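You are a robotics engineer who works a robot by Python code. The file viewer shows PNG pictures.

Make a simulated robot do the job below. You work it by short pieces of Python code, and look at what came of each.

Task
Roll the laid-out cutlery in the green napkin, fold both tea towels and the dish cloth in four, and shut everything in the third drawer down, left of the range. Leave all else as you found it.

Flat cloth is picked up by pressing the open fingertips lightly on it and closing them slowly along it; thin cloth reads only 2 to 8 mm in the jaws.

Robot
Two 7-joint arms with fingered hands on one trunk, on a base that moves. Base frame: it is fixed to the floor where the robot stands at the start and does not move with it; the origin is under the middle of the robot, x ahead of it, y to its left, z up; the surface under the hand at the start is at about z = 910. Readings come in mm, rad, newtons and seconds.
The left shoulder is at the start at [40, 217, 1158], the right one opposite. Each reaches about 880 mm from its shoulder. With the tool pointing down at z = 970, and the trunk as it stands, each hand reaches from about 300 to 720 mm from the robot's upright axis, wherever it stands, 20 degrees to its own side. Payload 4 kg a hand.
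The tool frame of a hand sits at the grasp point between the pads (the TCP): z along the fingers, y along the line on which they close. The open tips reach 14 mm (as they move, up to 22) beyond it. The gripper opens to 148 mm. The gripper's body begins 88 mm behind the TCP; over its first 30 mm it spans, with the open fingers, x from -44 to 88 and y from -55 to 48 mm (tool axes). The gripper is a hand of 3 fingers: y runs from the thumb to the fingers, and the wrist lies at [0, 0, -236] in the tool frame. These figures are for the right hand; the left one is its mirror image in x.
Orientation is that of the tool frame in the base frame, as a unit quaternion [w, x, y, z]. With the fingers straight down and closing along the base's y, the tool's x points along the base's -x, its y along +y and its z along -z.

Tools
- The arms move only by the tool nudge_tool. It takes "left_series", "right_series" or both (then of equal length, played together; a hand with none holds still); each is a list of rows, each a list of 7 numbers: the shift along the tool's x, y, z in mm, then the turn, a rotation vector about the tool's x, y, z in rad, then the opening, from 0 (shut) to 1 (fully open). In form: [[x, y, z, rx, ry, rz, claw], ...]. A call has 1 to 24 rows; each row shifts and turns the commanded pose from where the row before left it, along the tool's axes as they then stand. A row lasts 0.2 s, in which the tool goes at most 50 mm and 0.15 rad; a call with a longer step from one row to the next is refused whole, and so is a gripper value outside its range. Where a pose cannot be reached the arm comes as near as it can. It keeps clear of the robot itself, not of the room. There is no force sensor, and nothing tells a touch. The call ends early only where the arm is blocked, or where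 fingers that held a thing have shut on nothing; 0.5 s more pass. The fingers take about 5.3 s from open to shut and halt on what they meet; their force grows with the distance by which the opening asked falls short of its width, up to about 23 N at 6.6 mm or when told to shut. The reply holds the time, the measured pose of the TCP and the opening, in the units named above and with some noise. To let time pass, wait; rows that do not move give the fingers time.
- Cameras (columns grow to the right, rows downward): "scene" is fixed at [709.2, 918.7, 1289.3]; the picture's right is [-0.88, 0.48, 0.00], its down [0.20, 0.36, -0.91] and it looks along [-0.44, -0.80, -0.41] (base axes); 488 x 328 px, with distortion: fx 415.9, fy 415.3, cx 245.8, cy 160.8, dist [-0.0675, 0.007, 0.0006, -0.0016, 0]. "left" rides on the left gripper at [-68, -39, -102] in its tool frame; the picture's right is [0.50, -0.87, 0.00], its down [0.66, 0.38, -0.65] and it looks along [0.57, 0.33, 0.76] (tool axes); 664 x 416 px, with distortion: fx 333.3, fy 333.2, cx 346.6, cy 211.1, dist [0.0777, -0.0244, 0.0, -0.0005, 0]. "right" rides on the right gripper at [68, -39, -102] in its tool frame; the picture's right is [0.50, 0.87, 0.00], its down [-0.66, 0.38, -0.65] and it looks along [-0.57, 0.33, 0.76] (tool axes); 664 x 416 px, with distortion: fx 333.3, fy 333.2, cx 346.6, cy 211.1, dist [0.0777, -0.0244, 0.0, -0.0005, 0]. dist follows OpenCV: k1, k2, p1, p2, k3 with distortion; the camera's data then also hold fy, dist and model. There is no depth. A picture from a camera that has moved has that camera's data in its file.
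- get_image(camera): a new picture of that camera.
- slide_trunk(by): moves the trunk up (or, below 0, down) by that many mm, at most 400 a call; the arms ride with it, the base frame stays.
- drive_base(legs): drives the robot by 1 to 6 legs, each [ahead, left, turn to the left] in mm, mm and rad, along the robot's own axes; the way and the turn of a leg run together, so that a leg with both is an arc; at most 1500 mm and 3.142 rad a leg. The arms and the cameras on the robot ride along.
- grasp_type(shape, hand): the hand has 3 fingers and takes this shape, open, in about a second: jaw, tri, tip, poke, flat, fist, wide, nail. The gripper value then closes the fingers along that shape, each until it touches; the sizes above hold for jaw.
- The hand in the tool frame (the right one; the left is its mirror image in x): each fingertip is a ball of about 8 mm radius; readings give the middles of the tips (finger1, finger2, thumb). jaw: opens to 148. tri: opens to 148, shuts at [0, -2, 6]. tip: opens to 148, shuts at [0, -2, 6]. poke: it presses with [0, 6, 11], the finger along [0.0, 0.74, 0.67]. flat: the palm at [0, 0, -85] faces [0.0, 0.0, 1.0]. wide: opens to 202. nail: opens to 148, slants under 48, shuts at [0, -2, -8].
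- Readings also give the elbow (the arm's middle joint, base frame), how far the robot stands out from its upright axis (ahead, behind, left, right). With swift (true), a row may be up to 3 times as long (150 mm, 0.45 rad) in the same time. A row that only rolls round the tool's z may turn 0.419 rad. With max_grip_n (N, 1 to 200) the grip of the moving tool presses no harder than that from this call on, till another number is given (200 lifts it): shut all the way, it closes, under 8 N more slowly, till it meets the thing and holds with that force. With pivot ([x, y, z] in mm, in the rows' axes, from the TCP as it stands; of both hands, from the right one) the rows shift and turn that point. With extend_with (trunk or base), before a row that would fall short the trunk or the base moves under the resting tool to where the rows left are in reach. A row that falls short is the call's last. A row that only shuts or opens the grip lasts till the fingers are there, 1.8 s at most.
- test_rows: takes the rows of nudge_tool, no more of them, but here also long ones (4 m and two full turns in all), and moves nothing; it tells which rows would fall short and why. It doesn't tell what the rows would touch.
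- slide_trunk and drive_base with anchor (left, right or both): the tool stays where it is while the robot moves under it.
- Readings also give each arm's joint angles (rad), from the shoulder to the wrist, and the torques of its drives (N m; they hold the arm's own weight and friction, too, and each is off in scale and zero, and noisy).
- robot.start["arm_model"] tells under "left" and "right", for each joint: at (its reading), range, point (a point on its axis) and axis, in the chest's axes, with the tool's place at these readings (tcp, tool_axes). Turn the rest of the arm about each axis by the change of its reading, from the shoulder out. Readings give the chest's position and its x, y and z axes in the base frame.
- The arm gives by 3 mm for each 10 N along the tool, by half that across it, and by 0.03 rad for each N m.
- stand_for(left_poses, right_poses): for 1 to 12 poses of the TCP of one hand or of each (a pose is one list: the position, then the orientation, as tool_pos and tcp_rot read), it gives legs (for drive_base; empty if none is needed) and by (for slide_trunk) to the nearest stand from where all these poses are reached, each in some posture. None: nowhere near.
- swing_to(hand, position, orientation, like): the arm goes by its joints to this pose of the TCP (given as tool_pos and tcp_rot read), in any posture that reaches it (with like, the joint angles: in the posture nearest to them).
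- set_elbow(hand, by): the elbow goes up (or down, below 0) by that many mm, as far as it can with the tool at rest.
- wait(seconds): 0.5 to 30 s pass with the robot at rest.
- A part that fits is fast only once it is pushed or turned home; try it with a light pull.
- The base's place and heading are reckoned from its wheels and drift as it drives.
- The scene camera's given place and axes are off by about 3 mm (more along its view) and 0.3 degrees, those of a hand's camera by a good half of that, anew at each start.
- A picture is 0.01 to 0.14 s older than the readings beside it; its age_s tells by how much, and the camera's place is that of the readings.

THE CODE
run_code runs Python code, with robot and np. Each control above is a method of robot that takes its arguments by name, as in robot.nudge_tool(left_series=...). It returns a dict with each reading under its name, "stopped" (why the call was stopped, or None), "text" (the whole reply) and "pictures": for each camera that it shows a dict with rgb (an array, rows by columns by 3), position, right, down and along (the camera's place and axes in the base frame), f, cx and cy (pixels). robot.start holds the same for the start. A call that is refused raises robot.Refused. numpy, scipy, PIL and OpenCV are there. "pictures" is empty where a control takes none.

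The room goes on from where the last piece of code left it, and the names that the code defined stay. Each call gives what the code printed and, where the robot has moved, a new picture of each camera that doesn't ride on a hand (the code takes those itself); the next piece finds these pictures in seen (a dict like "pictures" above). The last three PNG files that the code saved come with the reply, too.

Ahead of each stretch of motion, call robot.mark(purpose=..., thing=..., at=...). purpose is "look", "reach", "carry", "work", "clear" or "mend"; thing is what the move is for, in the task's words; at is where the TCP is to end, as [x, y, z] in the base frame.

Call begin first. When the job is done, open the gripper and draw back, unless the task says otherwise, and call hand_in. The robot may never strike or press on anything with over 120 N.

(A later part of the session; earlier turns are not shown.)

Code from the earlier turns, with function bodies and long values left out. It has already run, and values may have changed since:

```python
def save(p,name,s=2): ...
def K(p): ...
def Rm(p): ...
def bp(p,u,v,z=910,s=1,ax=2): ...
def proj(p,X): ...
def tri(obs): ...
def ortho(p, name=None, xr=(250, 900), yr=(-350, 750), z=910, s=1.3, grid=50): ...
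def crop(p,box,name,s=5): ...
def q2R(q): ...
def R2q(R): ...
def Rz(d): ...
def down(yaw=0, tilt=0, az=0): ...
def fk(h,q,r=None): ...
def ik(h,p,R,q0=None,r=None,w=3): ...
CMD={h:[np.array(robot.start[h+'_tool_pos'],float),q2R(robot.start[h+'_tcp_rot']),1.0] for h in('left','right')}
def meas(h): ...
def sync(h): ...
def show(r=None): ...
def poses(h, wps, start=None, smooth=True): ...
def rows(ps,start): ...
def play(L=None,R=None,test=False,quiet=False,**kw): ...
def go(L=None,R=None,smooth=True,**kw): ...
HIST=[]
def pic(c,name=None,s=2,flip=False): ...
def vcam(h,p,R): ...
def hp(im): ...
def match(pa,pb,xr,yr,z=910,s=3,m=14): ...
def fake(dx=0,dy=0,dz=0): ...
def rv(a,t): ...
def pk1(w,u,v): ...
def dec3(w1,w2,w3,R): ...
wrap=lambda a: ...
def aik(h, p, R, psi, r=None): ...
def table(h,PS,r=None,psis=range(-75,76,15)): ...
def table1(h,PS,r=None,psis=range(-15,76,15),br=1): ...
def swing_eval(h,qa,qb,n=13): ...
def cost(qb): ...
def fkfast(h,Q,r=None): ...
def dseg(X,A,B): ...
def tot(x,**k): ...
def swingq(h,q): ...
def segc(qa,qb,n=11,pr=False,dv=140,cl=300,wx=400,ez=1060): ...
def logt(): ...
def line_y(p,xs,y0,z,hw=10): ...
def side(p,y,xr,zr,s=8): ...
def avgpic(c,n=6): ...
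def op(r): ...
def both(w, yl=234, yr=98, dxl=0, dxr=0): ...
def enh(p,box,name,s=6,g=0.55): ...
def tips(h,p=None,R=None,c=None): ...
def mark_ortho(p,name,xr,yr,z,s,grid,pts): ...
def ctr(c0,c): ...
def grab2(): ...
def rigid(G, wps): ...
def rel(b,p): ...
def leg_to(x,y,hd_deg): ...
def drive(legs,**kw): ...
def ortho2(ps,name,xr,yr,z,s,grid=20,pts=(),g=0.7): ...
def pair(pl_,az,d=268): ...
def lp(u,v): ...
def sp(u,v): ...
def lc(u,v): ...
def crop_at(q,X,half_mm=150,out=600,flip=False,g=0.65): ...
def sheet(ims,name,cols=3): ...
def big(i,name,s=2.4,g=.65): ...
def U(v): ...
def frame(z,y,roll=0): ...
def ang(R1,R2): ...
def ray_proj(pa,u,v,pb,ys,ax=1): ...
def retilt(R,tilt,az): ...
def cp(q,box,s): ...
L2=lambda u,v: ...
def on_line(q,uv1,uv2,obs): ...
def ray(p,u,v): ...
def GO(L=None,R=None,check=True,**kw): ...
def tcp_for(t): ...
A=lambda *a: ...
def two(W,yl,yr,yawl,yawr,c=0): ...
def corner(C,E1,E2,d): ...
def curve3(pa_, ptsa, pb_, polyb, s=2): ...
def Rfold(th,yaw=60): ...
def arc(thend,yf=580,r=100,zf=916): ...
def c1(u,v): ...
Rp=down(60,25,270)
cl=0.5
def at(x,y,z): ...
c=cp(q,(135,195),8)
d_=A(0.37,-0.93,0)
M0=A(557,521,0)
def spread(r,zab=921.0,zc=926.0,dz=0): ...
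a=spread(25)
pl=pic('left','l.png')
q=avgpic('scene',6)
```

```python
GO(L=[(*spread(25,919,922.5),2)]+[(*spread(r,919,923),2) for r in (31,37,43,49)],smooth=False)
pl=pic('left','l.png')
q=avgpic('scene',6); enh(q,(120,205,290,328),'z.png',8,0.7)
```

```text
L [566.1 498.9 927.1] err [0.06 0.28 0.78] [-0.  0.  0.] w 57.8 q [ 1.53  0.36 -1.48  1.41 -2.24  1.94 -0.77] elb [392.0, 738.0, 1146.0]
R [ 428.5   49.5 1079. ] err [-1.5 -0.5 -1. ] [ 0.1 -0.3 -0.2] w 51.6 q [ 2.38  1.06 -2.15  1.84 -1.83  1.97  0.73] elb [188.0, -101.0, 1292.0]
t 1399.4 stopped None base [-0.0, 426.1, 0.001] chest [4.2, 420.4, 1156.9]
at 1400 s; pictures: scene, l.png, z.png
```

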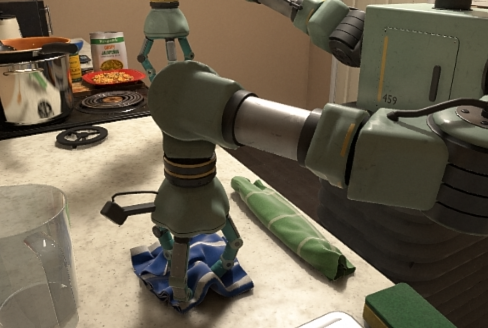

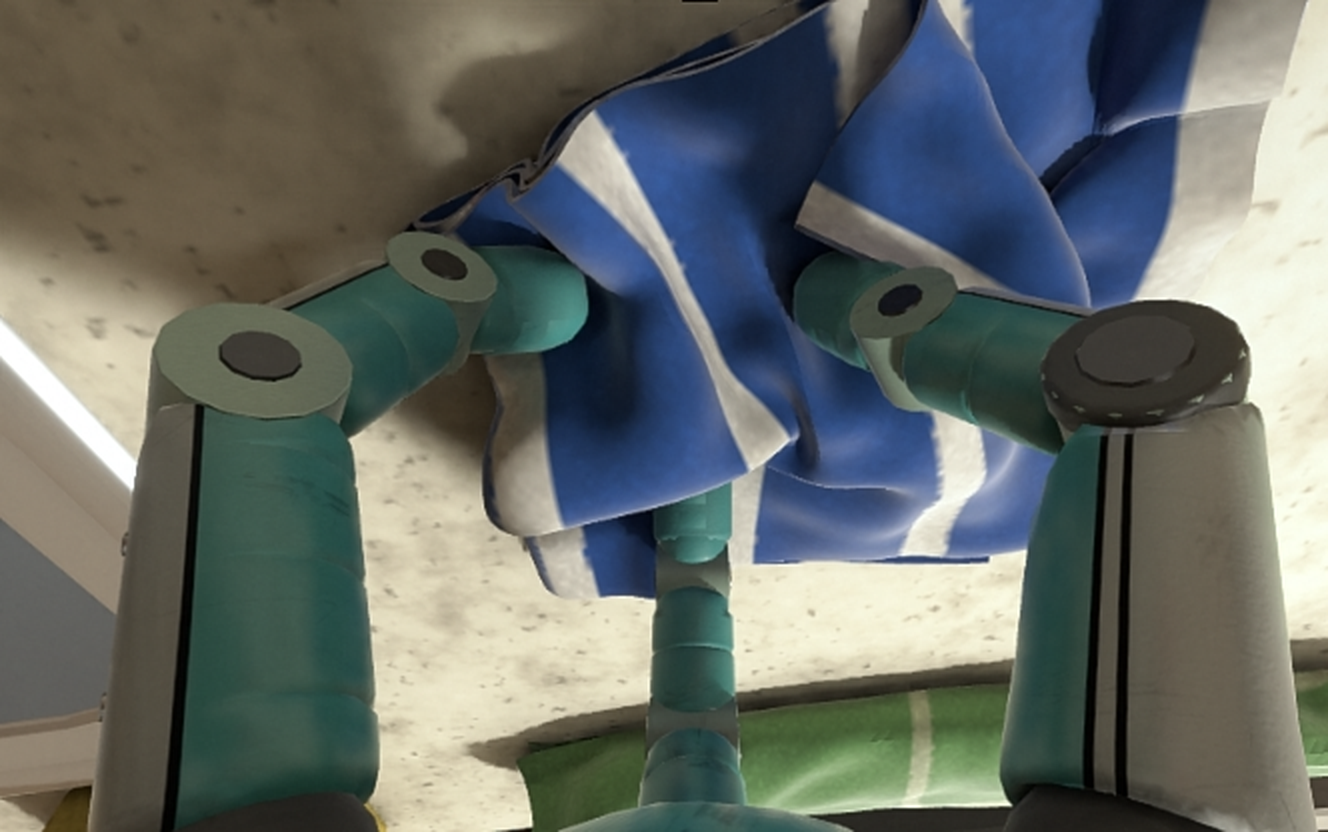

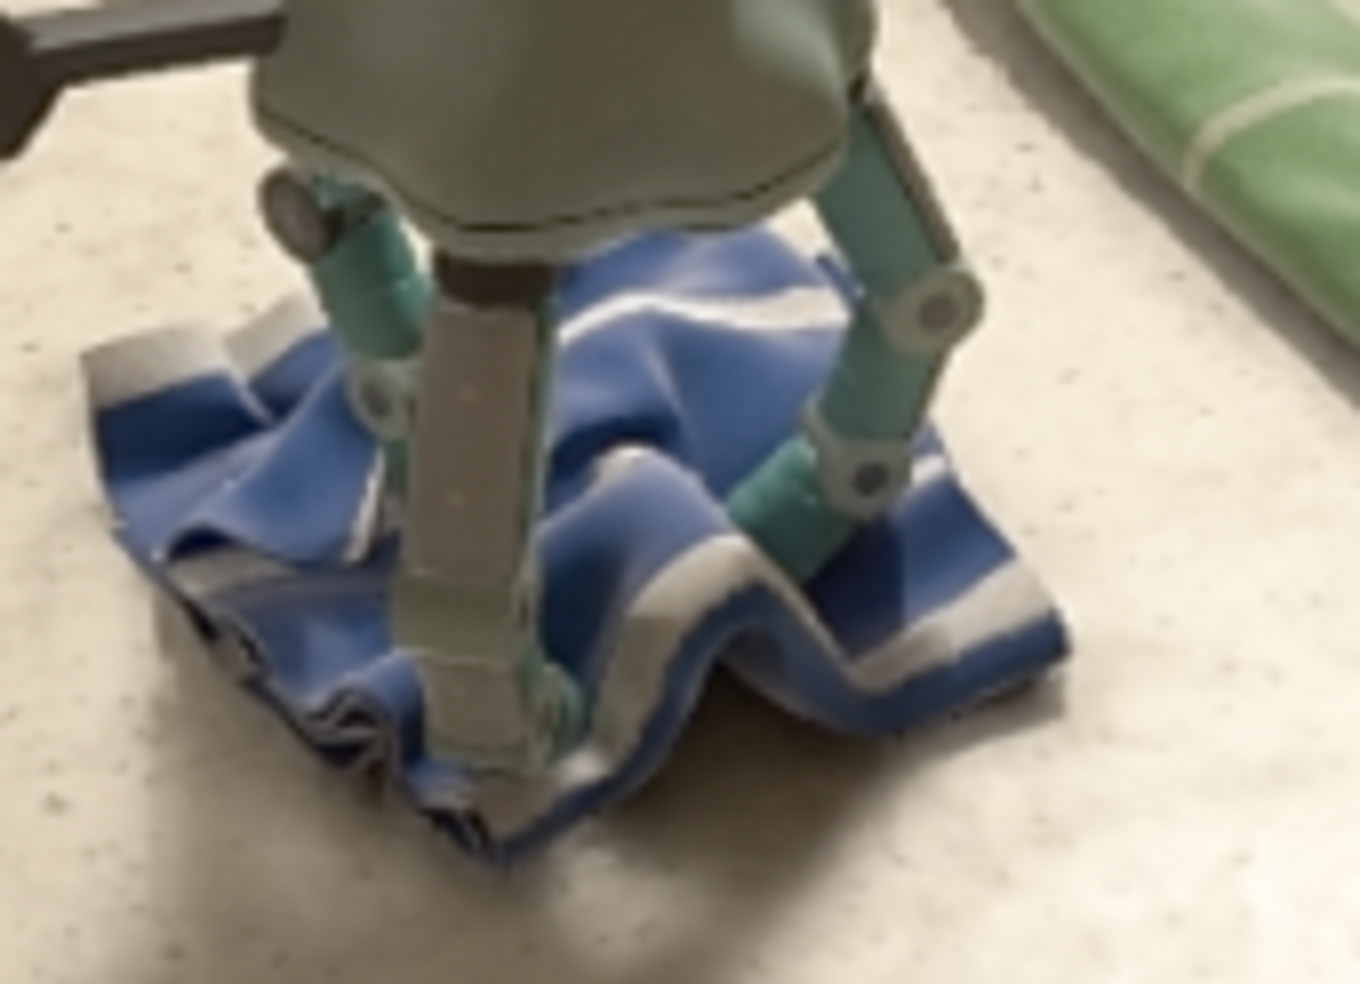

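```python
CMD['left'][2]=0.42
p0=CMD['left'][0].copy()
GO(L=[(p0+A(0,0,8),None,0.45,2),(p0+A(0,0,45),None,0.5,3),(A(570,480,1010),down(22),0.5,3)],max_grip_n=200)
pl=pic('left','l.png')
q=avgpic('scene',6); enh(q,(120,205,290,328),'z.png',8,0.7)
```

```text
L [ 569.7  480.7 1010.9] err [-0.3  0.7  0.9] [-0.1 -0.2 -0.1] w 73.2 q [ 1.71  0.26 -1.5   1.28 -2.2   2.1  -0.88] elb [397.0, 703.0, 1209.0]
R [ 428.4   49.7 1079.1] err [-1.6 -0.3 -0.9] [ 0.1 -0.3 -0.2] w 51.6 q [ 2.38  1.06 -2.15  1.84 -1.83  1.97  0.73] elb [188.0, -101.0, 1293.0]
t 1402.1 stopped None base [-0.0, 426.0, 0.001] chest [4.3, 420.2, 1158.1]
at 1402 s; pictures: scene, l.png, z.png
```

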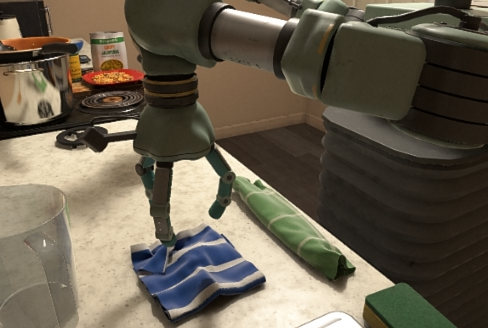

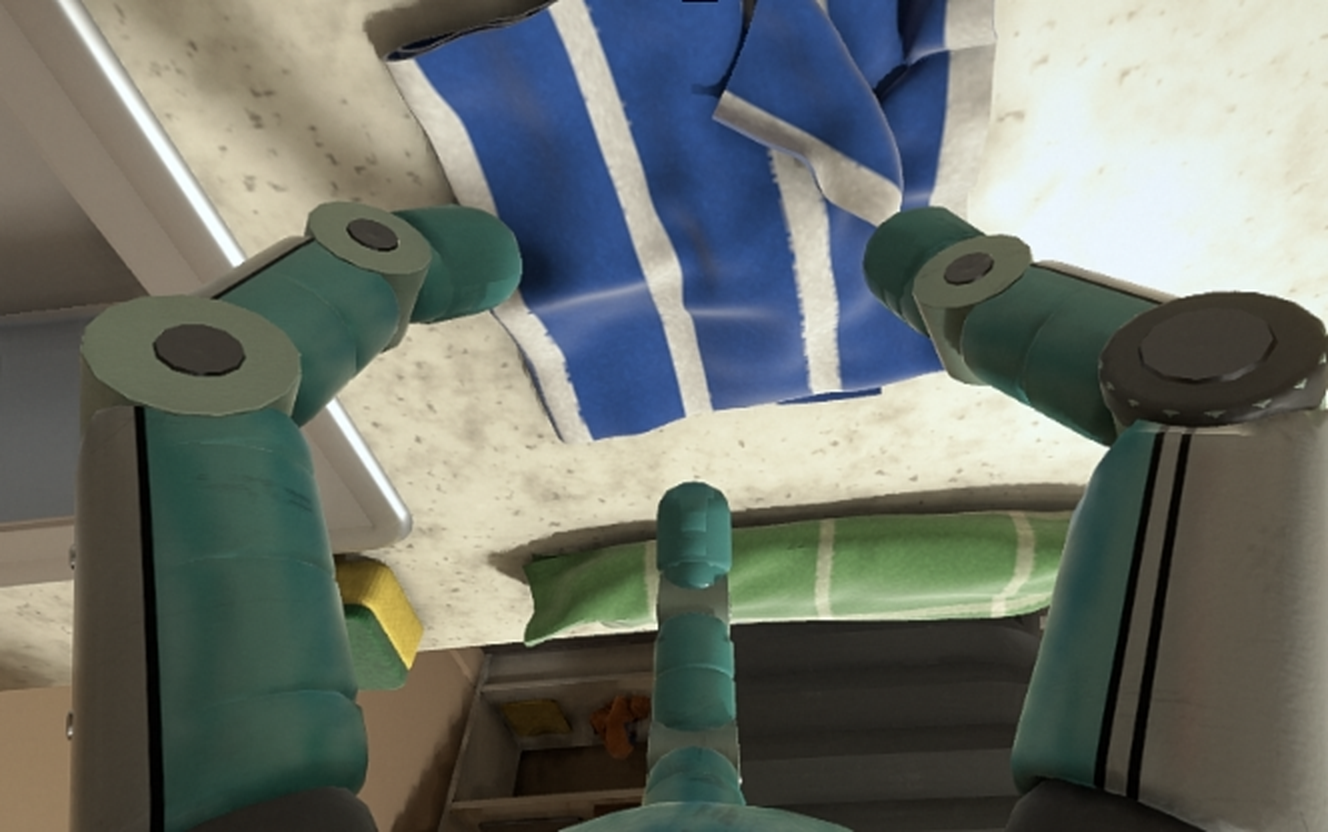

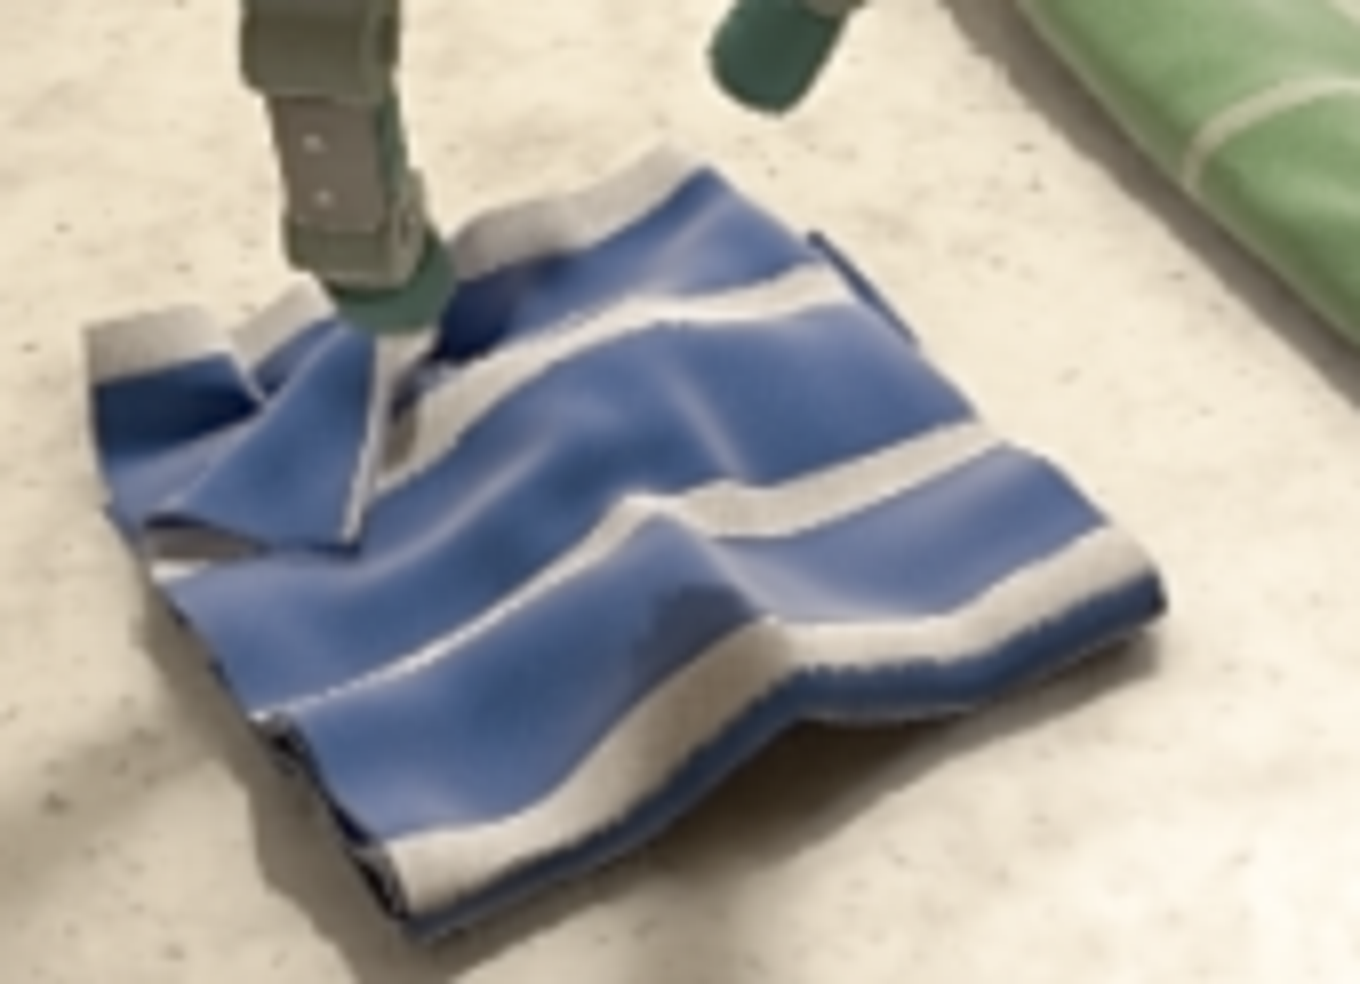

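```python
c=cp(q,(120,205),8)
print('ear',tri([c(350,543),(pl,713,118,2)]))
print('ear2',tri([c(335,543),(pl,722,92,2)]))
print('lower near corner',tri([c(815,233),(pl,881,392,2)]),bp(pl,881,392,914,2))
print('fold far',tri([c(400,935),(pl,384,58,2)]))
print('fold near',tri([c(1160,590),(pl,568,443,2)]))
for u,v in [(760,145),(812,170),(825,197),(870,222),(900,190),(880,100),(830,0)]: print((u,v),bp(pl,u,v,928,2).round(0))
print('inner far corner',bp(*c(83,328)[:3],925), 'near',bp(*c(672,142)[:3],925))
```

```text
ear (array([590.04, 472.97, 919.41]), [0.4, 0.4])
ear2 (array([593.62, 469.89, 917.44]), [1.5, 1.5])
lower near corner (array([478.99, 421.02, 912.77]), [1.8, 1.8]) [482.36 421.86 914.  ]
fold far (array([612.89, 556.96, 915.14]), [1.0, 1.0])
fold near (array([474.16, 545.58, 915.31]), [0.3, 0.3])
(760, 145) [584. 461. 928.]
(812, 170) [575. 448. 928.]
(825, 197) [567. 444. 928.]
(870, 222) [558. 431. 928.]
(900, 190) [566. 423. 928.]
(880, 100) [590. 430. 928.]
(830, 0) [614. 443. 928.]
inner far corner [615.74 398.55 925.  ] near [495.53 392.95 925.  ]
at 1402 s; pictures: none, as the robot has not moved
```

```python
print(len(HIST))
cand=[]
for i,(cam,h) in enumerate(HIST):
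    if cam=='scene': continue
    o=np.array(h['position']); X=A(265,-520,650); d=X-o; zc=d@np.array(h['along'])
    if zc<=0 or o[0]>420: continue
    u=h['cx']+h['f']*(d@np.array(h['right']))/zc; v=h['cy']+h['f']*(d@np.array(h['down']))/zc
    if 0<u<664 and 0<v<416: cand.append((i,cam,o.round(0),round(u),round(v)))
for c_ in cand: print(c_)
```

```text
752
(1, 'right', array([ 304.,  -42., 1244.]), 276, 95)
(4, 'left', array([ 419.,  439., 1213.]), 460, 316)
(25, 'left', array([ 418.,  440., 1213.]), 460, 316)
(29, 'left', array([ 419.,  441., 1212.]), 460, 316)
(32, 'left', array([ 418.,  440., 1213.]), 460, 316)
(43, 'left', array([ 418.,  441., 1212.]), 460, 316)
(46, 'left', array([ 418.,  439., 1213.]), 460, 316)
(57, 'left', array([ 418.,  441., 1212.]), 460, 316)
(59, 'left', array([ 410.,  351., 1063.]), 467, 351)
(122, 'left', array([ 370.,  346., 1030.]), 56, 375)
(125, 'left', array([ 348.,  349., 1012.]), 58, 387)
(143, 'left', array([ 404.,  474., 1202.]), 189, 315)
(146, 'left', array([ 237.,  837., 1203.]), 50, 331)
(152, 'left', array([ 237.,  838., 1203.]), 50, 331)
(156, 'left', array([ 236.,  839., 1202.]), 50, 331)
(159, 'left', array([ 236.,  840., 1202.]), 50, 331)
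(161, 'left', array([ 236.,  840., 1202.]), 50, 331)
(166, 'left', array([ 354.,  681., 1031.]), 107, 388)
(169, 'left', array([ 326.,  661., 1067.]), 125, 375)
(198, 'left', array([ 414.,  289., 1033.]), 168, 145)
(200, 'left', array([ 414.,  289., 1033.]), 169, 145)
(347, 'left', array([ 402.,  364., 1040.]), 13, 58)
(419, 'left', array([ 360.,  412., 1039.]), 300, 374)
(465, 'left', array([ 412.,  337., 1123.]), 294, 335)
(466, 'left', array([ 370.,  198., 1058.]), 51, 259)
(467, 'left', array([ 369.,  197., 1026.]), 40, 273)
(468, 'left', array([ 371.,  201., 1053.]), 49, 262)
(561, 'left', array([ 404.,  325., 1026.]), 496, 347)
(562, 'left', array([ 413.,  340., 1093.]), 351, 348)
(627, 'left', array([ 386.,  651., 1143.]), 122, 342)
(630, 'left', array([ 386.,  651., 1143.]), 122, 342)
(668, 'left', array([ 419.,  662., 1103.]), 363, 391)
at 1402 s; pictures: none, as the robot has not moved
```

```python
save(HIST[1][1],'a.png',2); save(HIST[146][1],'b.png',2); save(HIST[0][1],'c.png',2); print([h[0] for h in HIST[:6]])
```

```text
['left', 'right', 'left', 'scene', 'left', 'right']
at 1402 s; pictures: a.png, b.png, c.png
```

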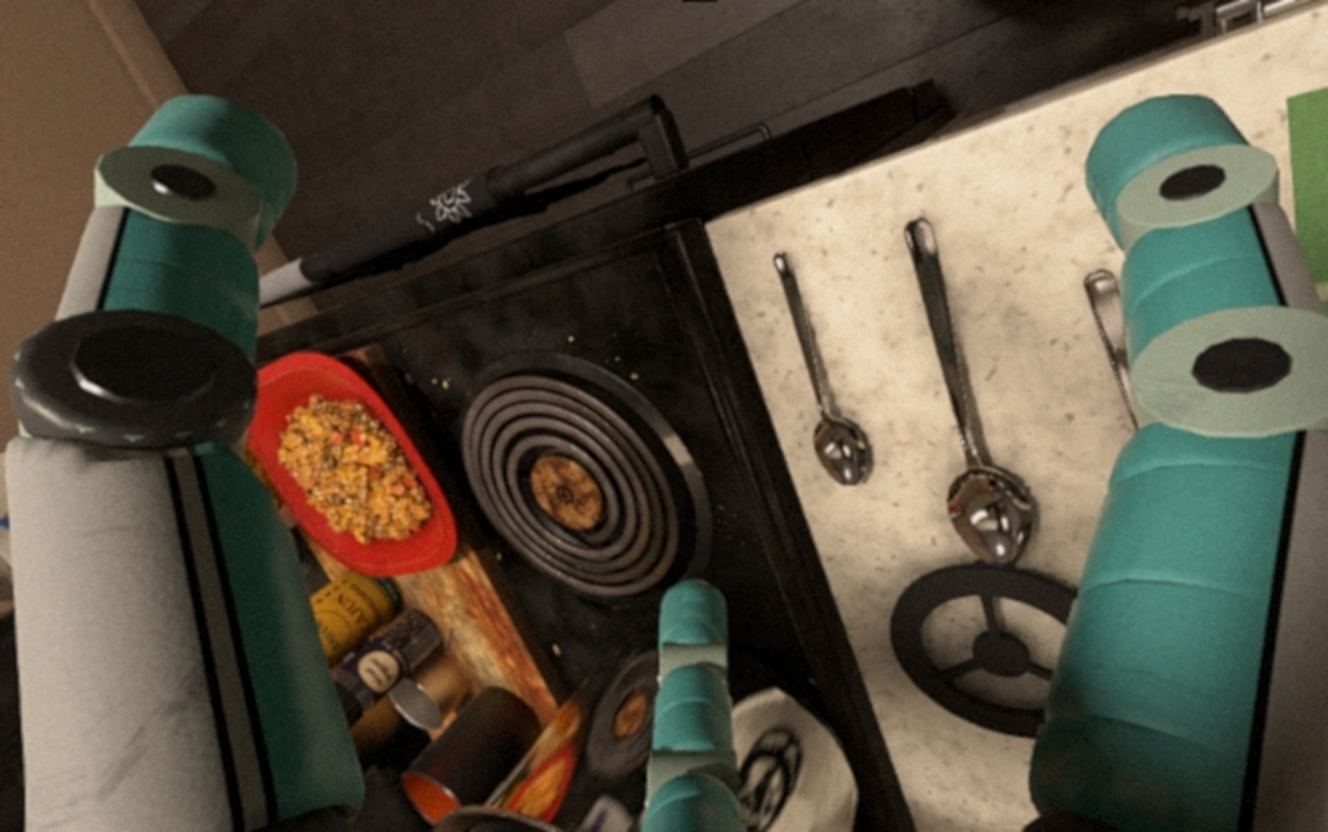

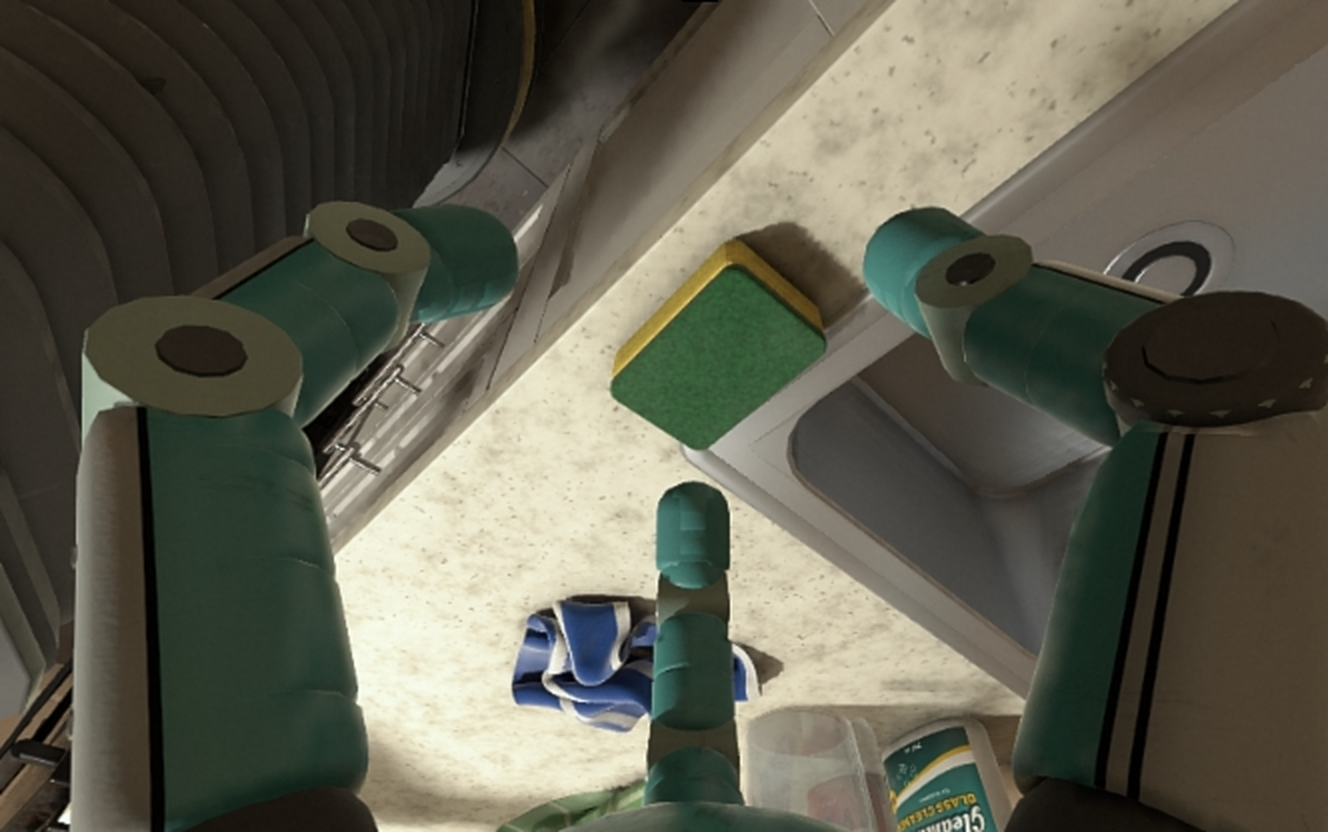

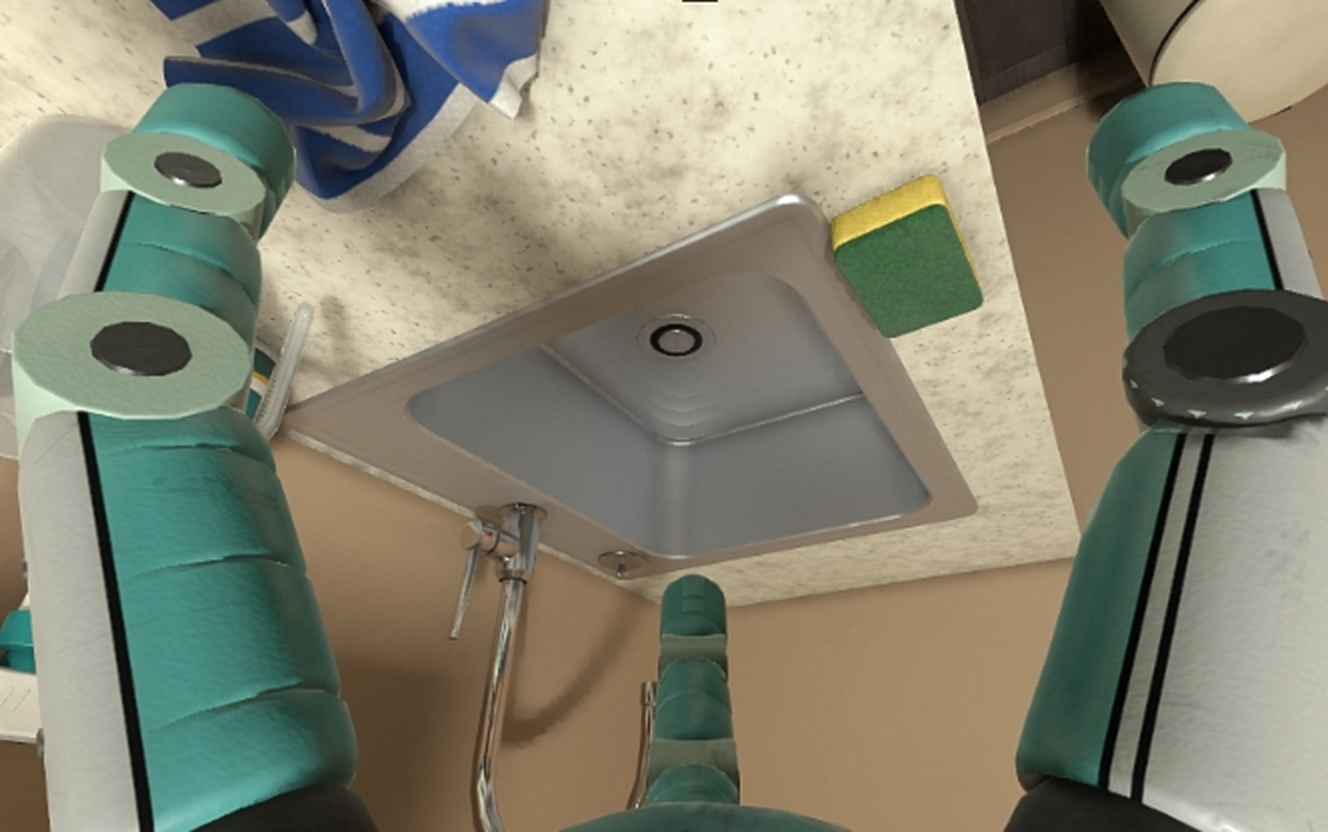

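```python
h1=HIST[1][1]
for u,v in [(135,0),(195,85),(290,255),(330,315)]: print('wall',bp(h1,u,v,0,2).round(0))
p=pic('scene','s.png')
for u,v in [(620,415),(920,368),(985,395)]: print('scene floor',bp(p,u,v,0,3).round(0))
for z in (760,800,840):
    print(z,[bp(h1,u,v,z,2).round(0).tolist() for u,v in [(655,100),(490,185),(302,270),(262,290)]])
for u,v in [(540,700),(480,680),(430,830)]: print(ray(pl,u/2,v/2))
```

```text
wall [ -544. -2055.     0.]
wall [ -329. -2014.     0.]
wall [  123. -2032.     0.]
wall [  312. -2010.     0.]
scene floor [ -597. -2138.     0.]
scene floor [-1589. -2056.     0.]
scene floor [-1613. -1765.     0.]
760 [[247.0, -309.0, 760.0], [251.0, -495.0, 760.0], [252.0, -811.0, 760.0], [255.0, -903.0, 760.0]]
800 [[251.0, -287.0, 800.0], [256.0, -458.0, 800.0], [256.0, -748.0, 800.0], [259.0, -832.0, 800.0]]
840 [[256.0, -265.0, 840.0], [260.0, -420.0, 840.0], [261.0, -684.0, 840.0], [263.0, -761.0, 840.0]]
[-0.83  0.32 -0.45]
[-0.79  0.4  -0.46]
[-0.85  0.43 -0.31]
at 1402 s; pictures: s.png
```

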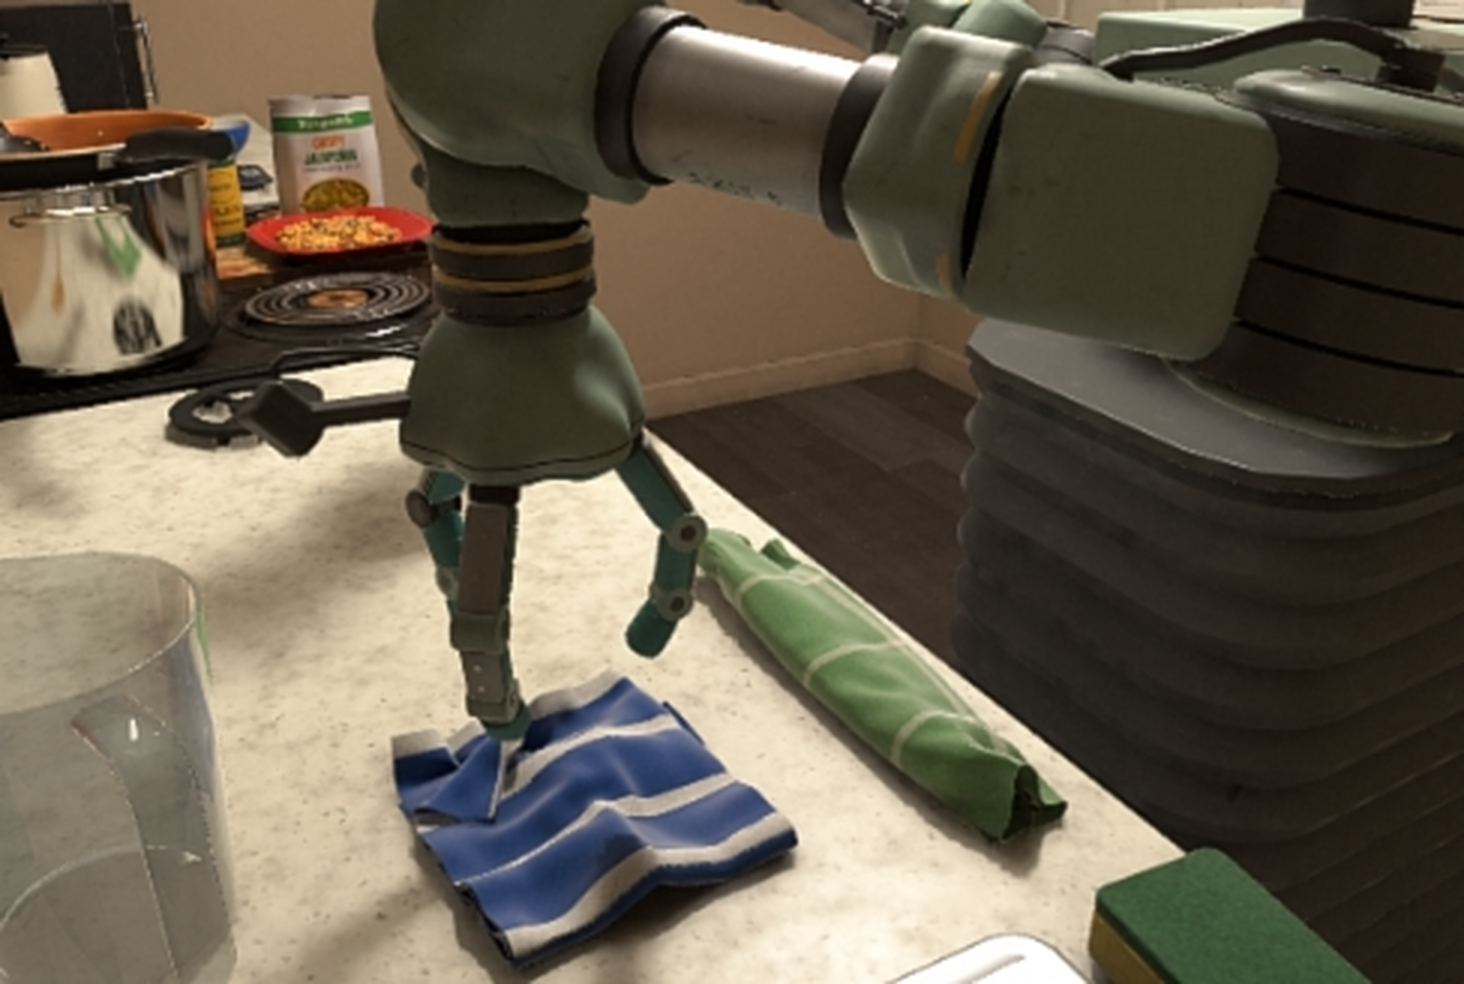

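```python
robot.mark(purpose='reach',thing='tea towel',at=[180,-400,1000])
GO(L=[(A(480,560,1030),down(86),0.5,5),(A(380,426+180,1010),down(150),0.5,5)],R=[(A(380,426-180,1010),down(30),0.5,10)],swift=True)
drive([leg_to(-210,-540,0)])
CMD['left'][2]=CMD['right'][2]=0.5
pl=pic('left','l.png'); pr=pic('right','r.png')
```

```text
L [ 378.8  606.7 1011. ] err [-1.2  0.7  1. ] [-0.1 -0.2  0.1] w 73.4 q [ 1.52  0.75 -1.16  2.23 -2.29  2.41  1.63] elb [326.0, 867.0, 1156.0]
R [ 378.9  245.8 1009.3] err [-1.1 -0.2 -0.7] [ 0.1 -0.2 -0.1] w 72.7 q [ 2.08  0.74 -1.88  2.22 -1.75  1.66  1.94] elb [296.0, -20.0, 1289.0]
t 1404.7 stopped None base [-0.0, 426.0, 0.001] chest [3.8, 421.5, 1156.1]
L [ 177.4 -370.7 1010.7] err [0. 0. 0.] [0. 0. 0.] w 73.4 q [ 1.53  0.75 -1.16  2.22 -2.29  2.41  1.63] elb [121.0, -112.0, 1156.0]
R [ 182.2 -731.6 1009.7] err [0. 0. 0.] [0. 0. 0.] w 72.7 q [ 2.08  0.74 -1.88  2.22 -1.75  1.66  1.94] elb [103.0, -999.0, 1289.0]
t 1410.2 stopped None base [-200.6, -561.8, 0.009] chest [-195.3, -561.0, 1156.1]
at 1410 s; pictures: scene, l.png, r.png
```

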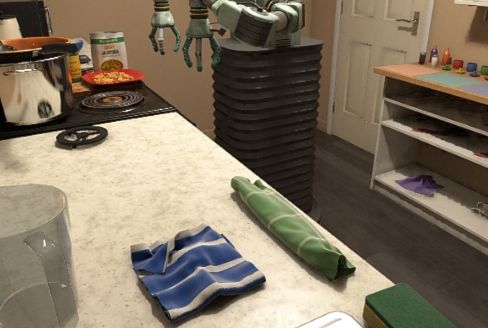

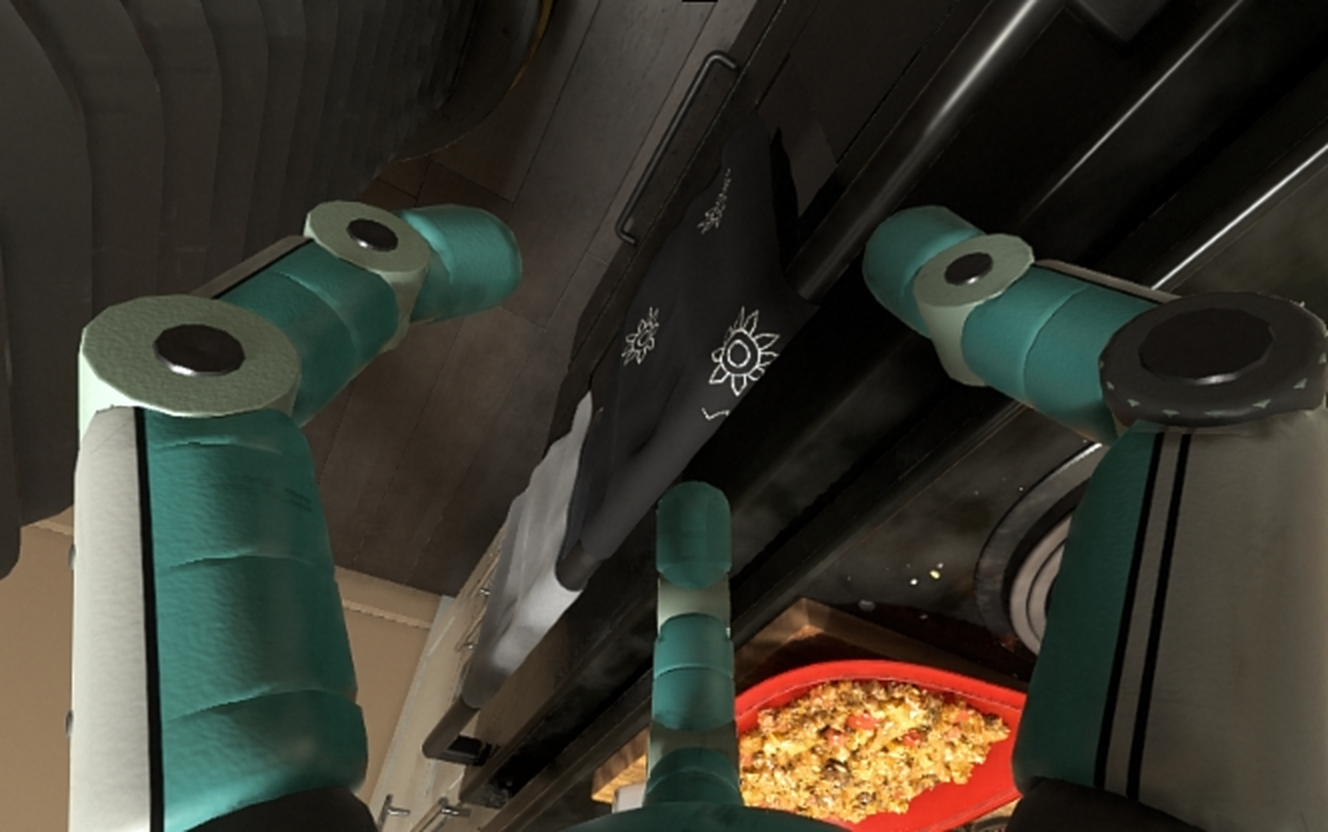

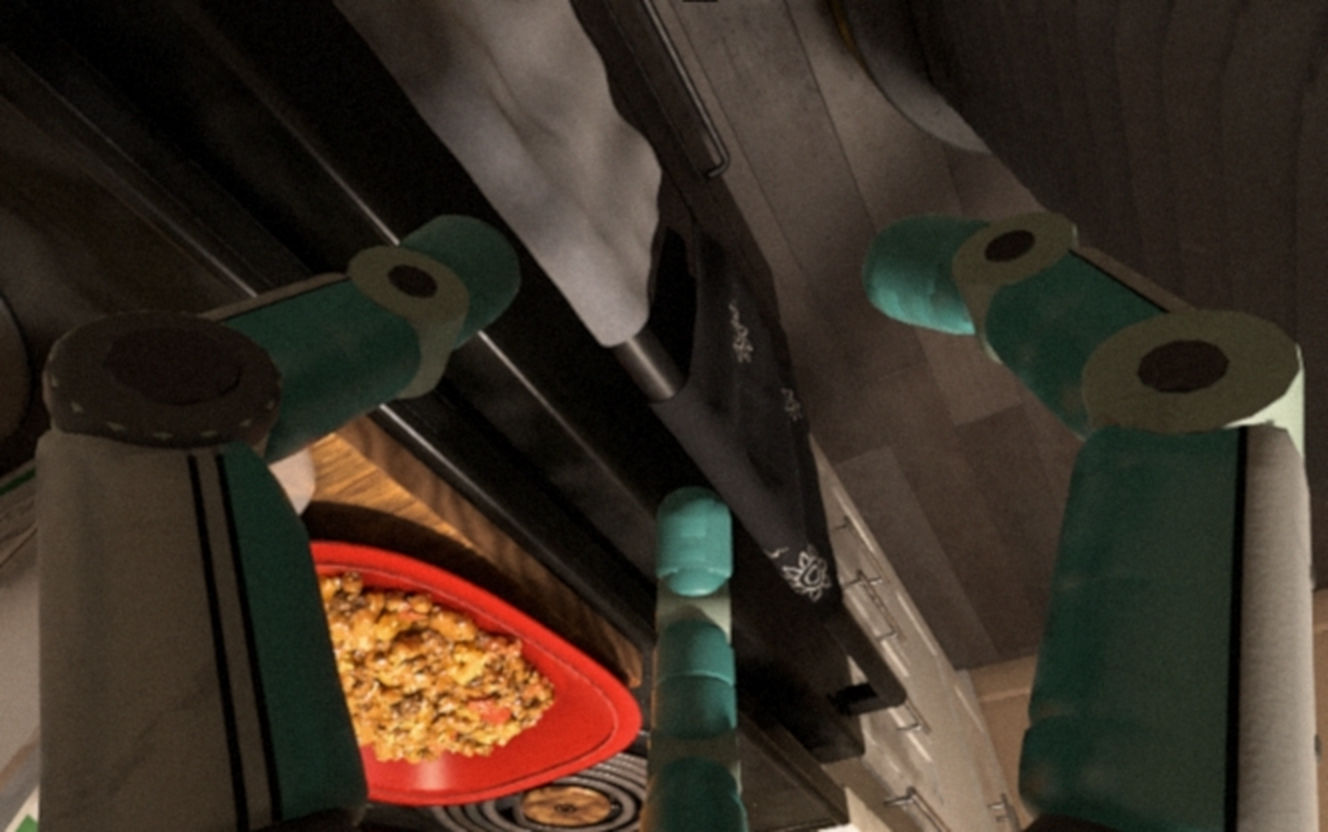

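```python
ql=avgpic('left',8); qr=avgpic('right',8)
enh(ql,(220,20,460,340),'a.png',4,0.5); enh(qr,(200,0,480,360),'b.png',4,0.5)
print('flower',tri([(pl,740,354,2),(pr,806,576,2)]))
print('flower2',tri([(pl,641,340,2),(pr,741,340,2)]))
print('flower3',tri([(pl,713,218,2),(pr,792,404,2)]))
```

```text
flower (array([ 254.2 , -451.51,  849.2 ]), [1.8, 1.8])
flower2 (array([ 243.72, -551.84,  716.58]), [0.9, 0.9])
flower3 (array([ 244.4 , -458.56,  690.17]), [1.2, 1.2])
at 1410 s; pictures: a.png, b.png
```

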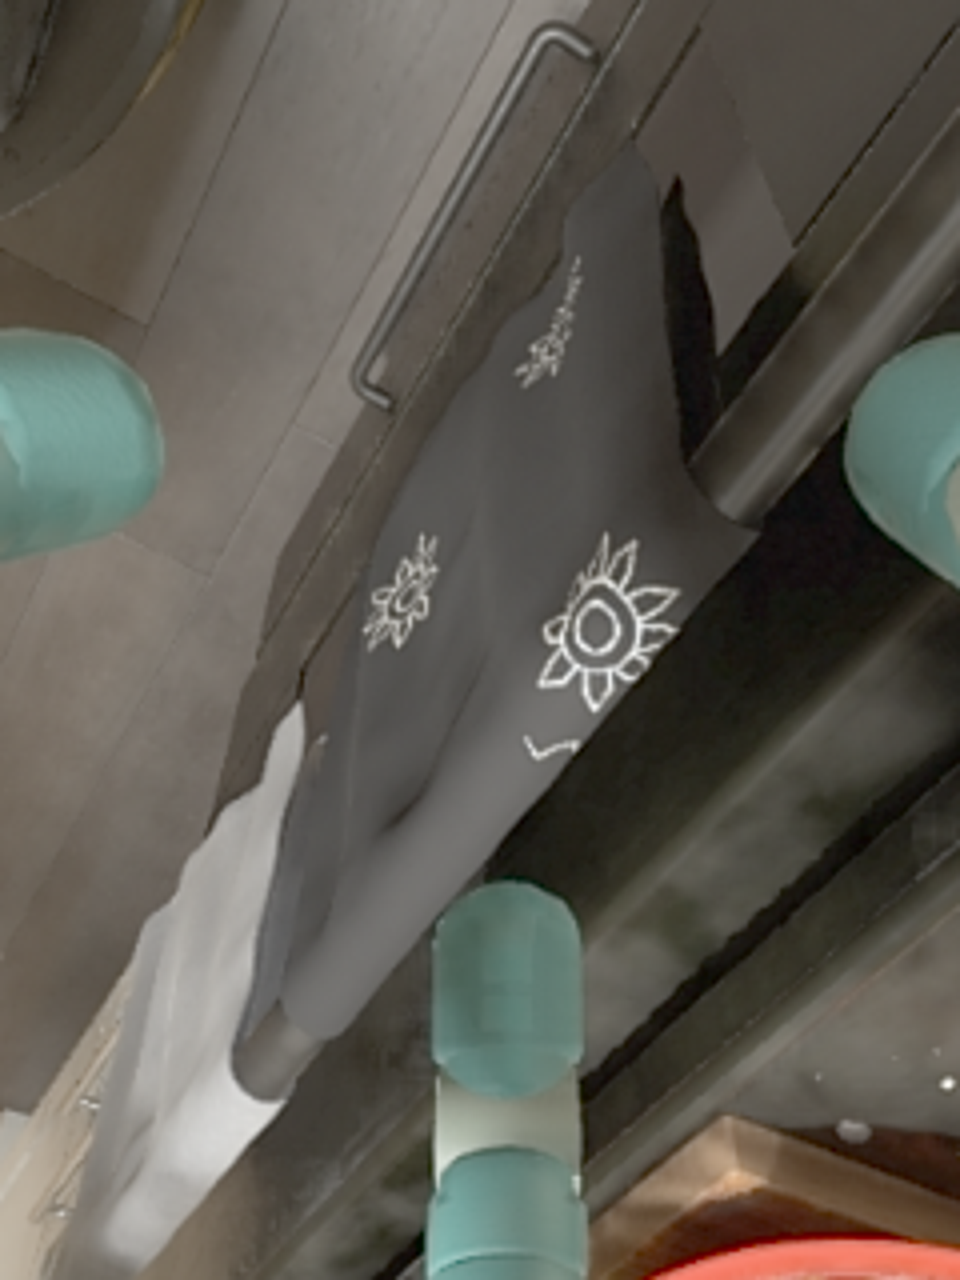

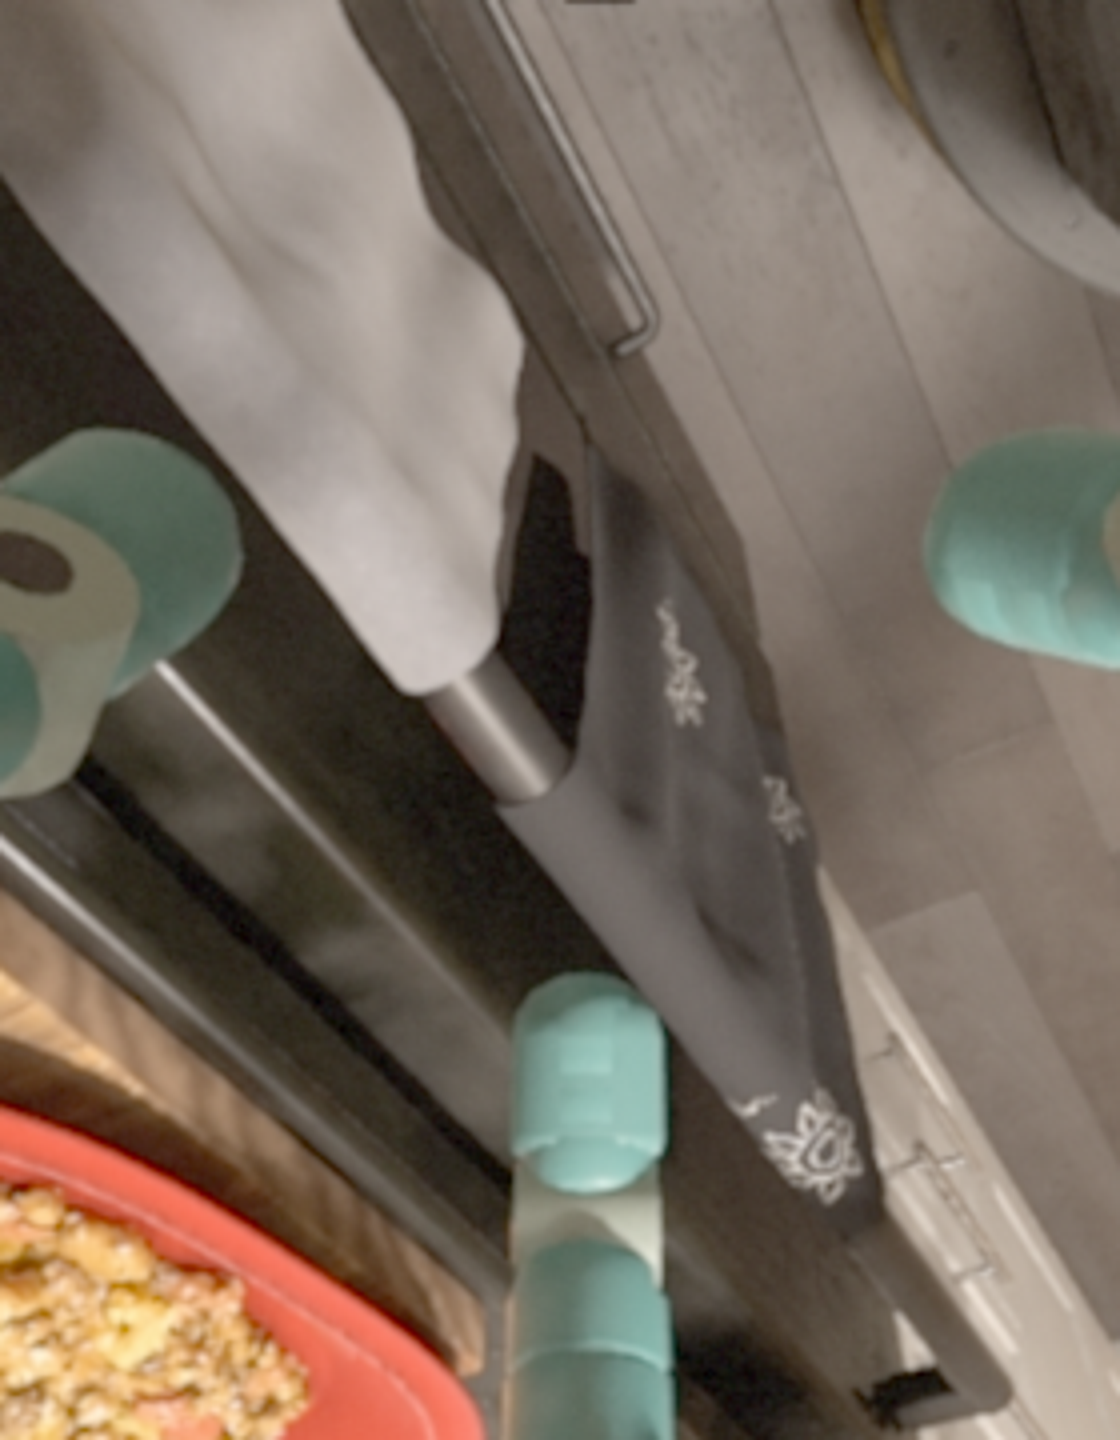

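```python
a=cp(ql,(220,20),4); b=cp(qr,(200,0),4)
print('black right edge top',tri([a(325,1040),b(500,803)]))
print('black left edge top',tri([a(756,533),b(850,1245)]))
print('grey left edge top',tri([a(283,1100),b(405,690)]))
print('grey hem corner',tri([a(299,700),b(524,338)]))
# bar silhouettes -> planes
def plane(c,p1,p2):
    o=np.array(c(*p1)[0]['position']); r1=ray(*c(*p1)[:3]); r2=ray(*c(*p2)[:3]); n=np.cross(r1,r2); n/=np.linalg.norm(n); return o,n
for nm,c,p1,p2 in [('L front',a,(690,465),(958,110)),('L back',a,(762,522),(958,288)),('R front',b,(497,648),(572,752)),('R back',b,(428,698),(500,795))]:
    o,n=plane(c,p1,p2); print(nm,n.round(3),o.round(0), 'x at z=840', (n@o-n[1]*-550-n[2]*840)/n[0])
for x in (240,250,260): print(x,'front hem corners',bp(*a(630,140)[:3],x,ax=0).round(0),bp(*b(590,440)[:3],x,ax=0).round(0))
for x in (270,280,290): print(x,'back hem corners',bp(*a(678,178)[:3],x,ax=0).round(0),bp(*b(535,453)[:3],x,ax=0).round(0))
print('handle end',bp(*b(1005,1385)[:3],840).round(0),bp(*b(870,1420)[:3],840).round(0), bp(pl,428,750,840,2).round(0), bp(pl,490,755,840,2).round(0))
print('grey right edge',bp(pl,470,705,850,2).round(0))
```

```text
black right edge top (array([ 265.04, -626.56,  852.13]), [1.2, 1.2])
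black left edge top (array([ 262.87, -407.55,  857.43]), [0.9, 0.9])
grey left edge top (array([ 267.82, -665.08,  849.96]), [0.9, 0.9])
grey hem corner (array([ 245.89, -662.  ,  651.93]), [0.4, 0.4])
L front [0.93 0.   0.38] [ 137. -303. 1113.] x at z=840 249.1899510712036
L back [ 0.9  -0.    0.44] [ 137. -303. 1113.] x at z=840 271.1614516820719
R front [0.93 0.01 0.36] [ 143. -800. 1112.] x at z=840 246.77235131050912
R back [ 0.91 -0.02  0.41] [ 143. -800. 1112.] x at z=840 272.1008708940792
240 front hem corners [ 240. -398.  654.] [ 240. -627.  671.]
250 front hem corners [ 250. -407.  609.] [ 250. -609.  625.]
260 front hem corners [ 260. -416.  564.] [ 260. -591.  580.]
270 back hem corners [ 270. -407.  616.] [ 270. -616.  629.]
280 back hem corners [ 280. -415.  579.] [ 280. -602.  591.]
290 back hem corners [ 290. -423.  541.] [ 290. -587.  553.]
handle end [ 253. -259.  840.] [ 312. -257.  840.] [ 255. -970.  840.] [ 307. -954.  840.]
grey right edge [ 256. -851.  850.]
at 1410 s; pictures: none, as the robot has not moved
```

```python
robot.mark(purpose='reach',thing='black tea towel',at=[262,-436,846])
RL=down(150,20,0); RR=down(30,20,0); ax_=RL[:,2]
bar=A(260,0,840)
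def barpose(y,h,r): # h: tips' height over the bar's axis along the tool; r: chuck radius
    ex=A(np.cos(np.radians(20)),0,np.sin(np.radians(20)))
    return A(bar[0],y,bar[2])-ax_*(h+6)+ex*0.25*r
GO(L=[(A(205,-420,960),down(150,12,0),0.42,4),(barpose(-435,50,36),RL,0.38,4)],R=[(A(205,-630,960),down(30,12,0),0.42,4),(barpose(-600,50,36),RR,0.38,4)])
ql=avgpic('left',8); qr=avgpic('right',8)
enh(ql,(0,0,664,416),'a.png',2,0.5); enh(qr,(0,0,664,416),'b.png',2,0.5)
```

```text
L [ 250.1 -436.5  895.4] err [ 0.8 -1.5 -0.3] [0.1 0.1 0.1] w 54.5 q [ 1.42  0.6  -1.53  2.24 -2.71  2.    1.99] elb [150.0, -159.0, 1111.0]
R [ 249.9 -601.7  896. ] err [ 0.6 -1.7  0.3] [0.  0.2 0. ] w 54.5 q [ 1.82  0.3  -2.    2.14 -2.34  1.49  2.54] elb [192.0, -856.0, 1233.0]
t 1413.2 stopped None base [-200.6, -561.8, 0.009] chest [-194.8, -561.3, 1156.3]
at 1413 s; pictures: scene, a.png, b.png
```

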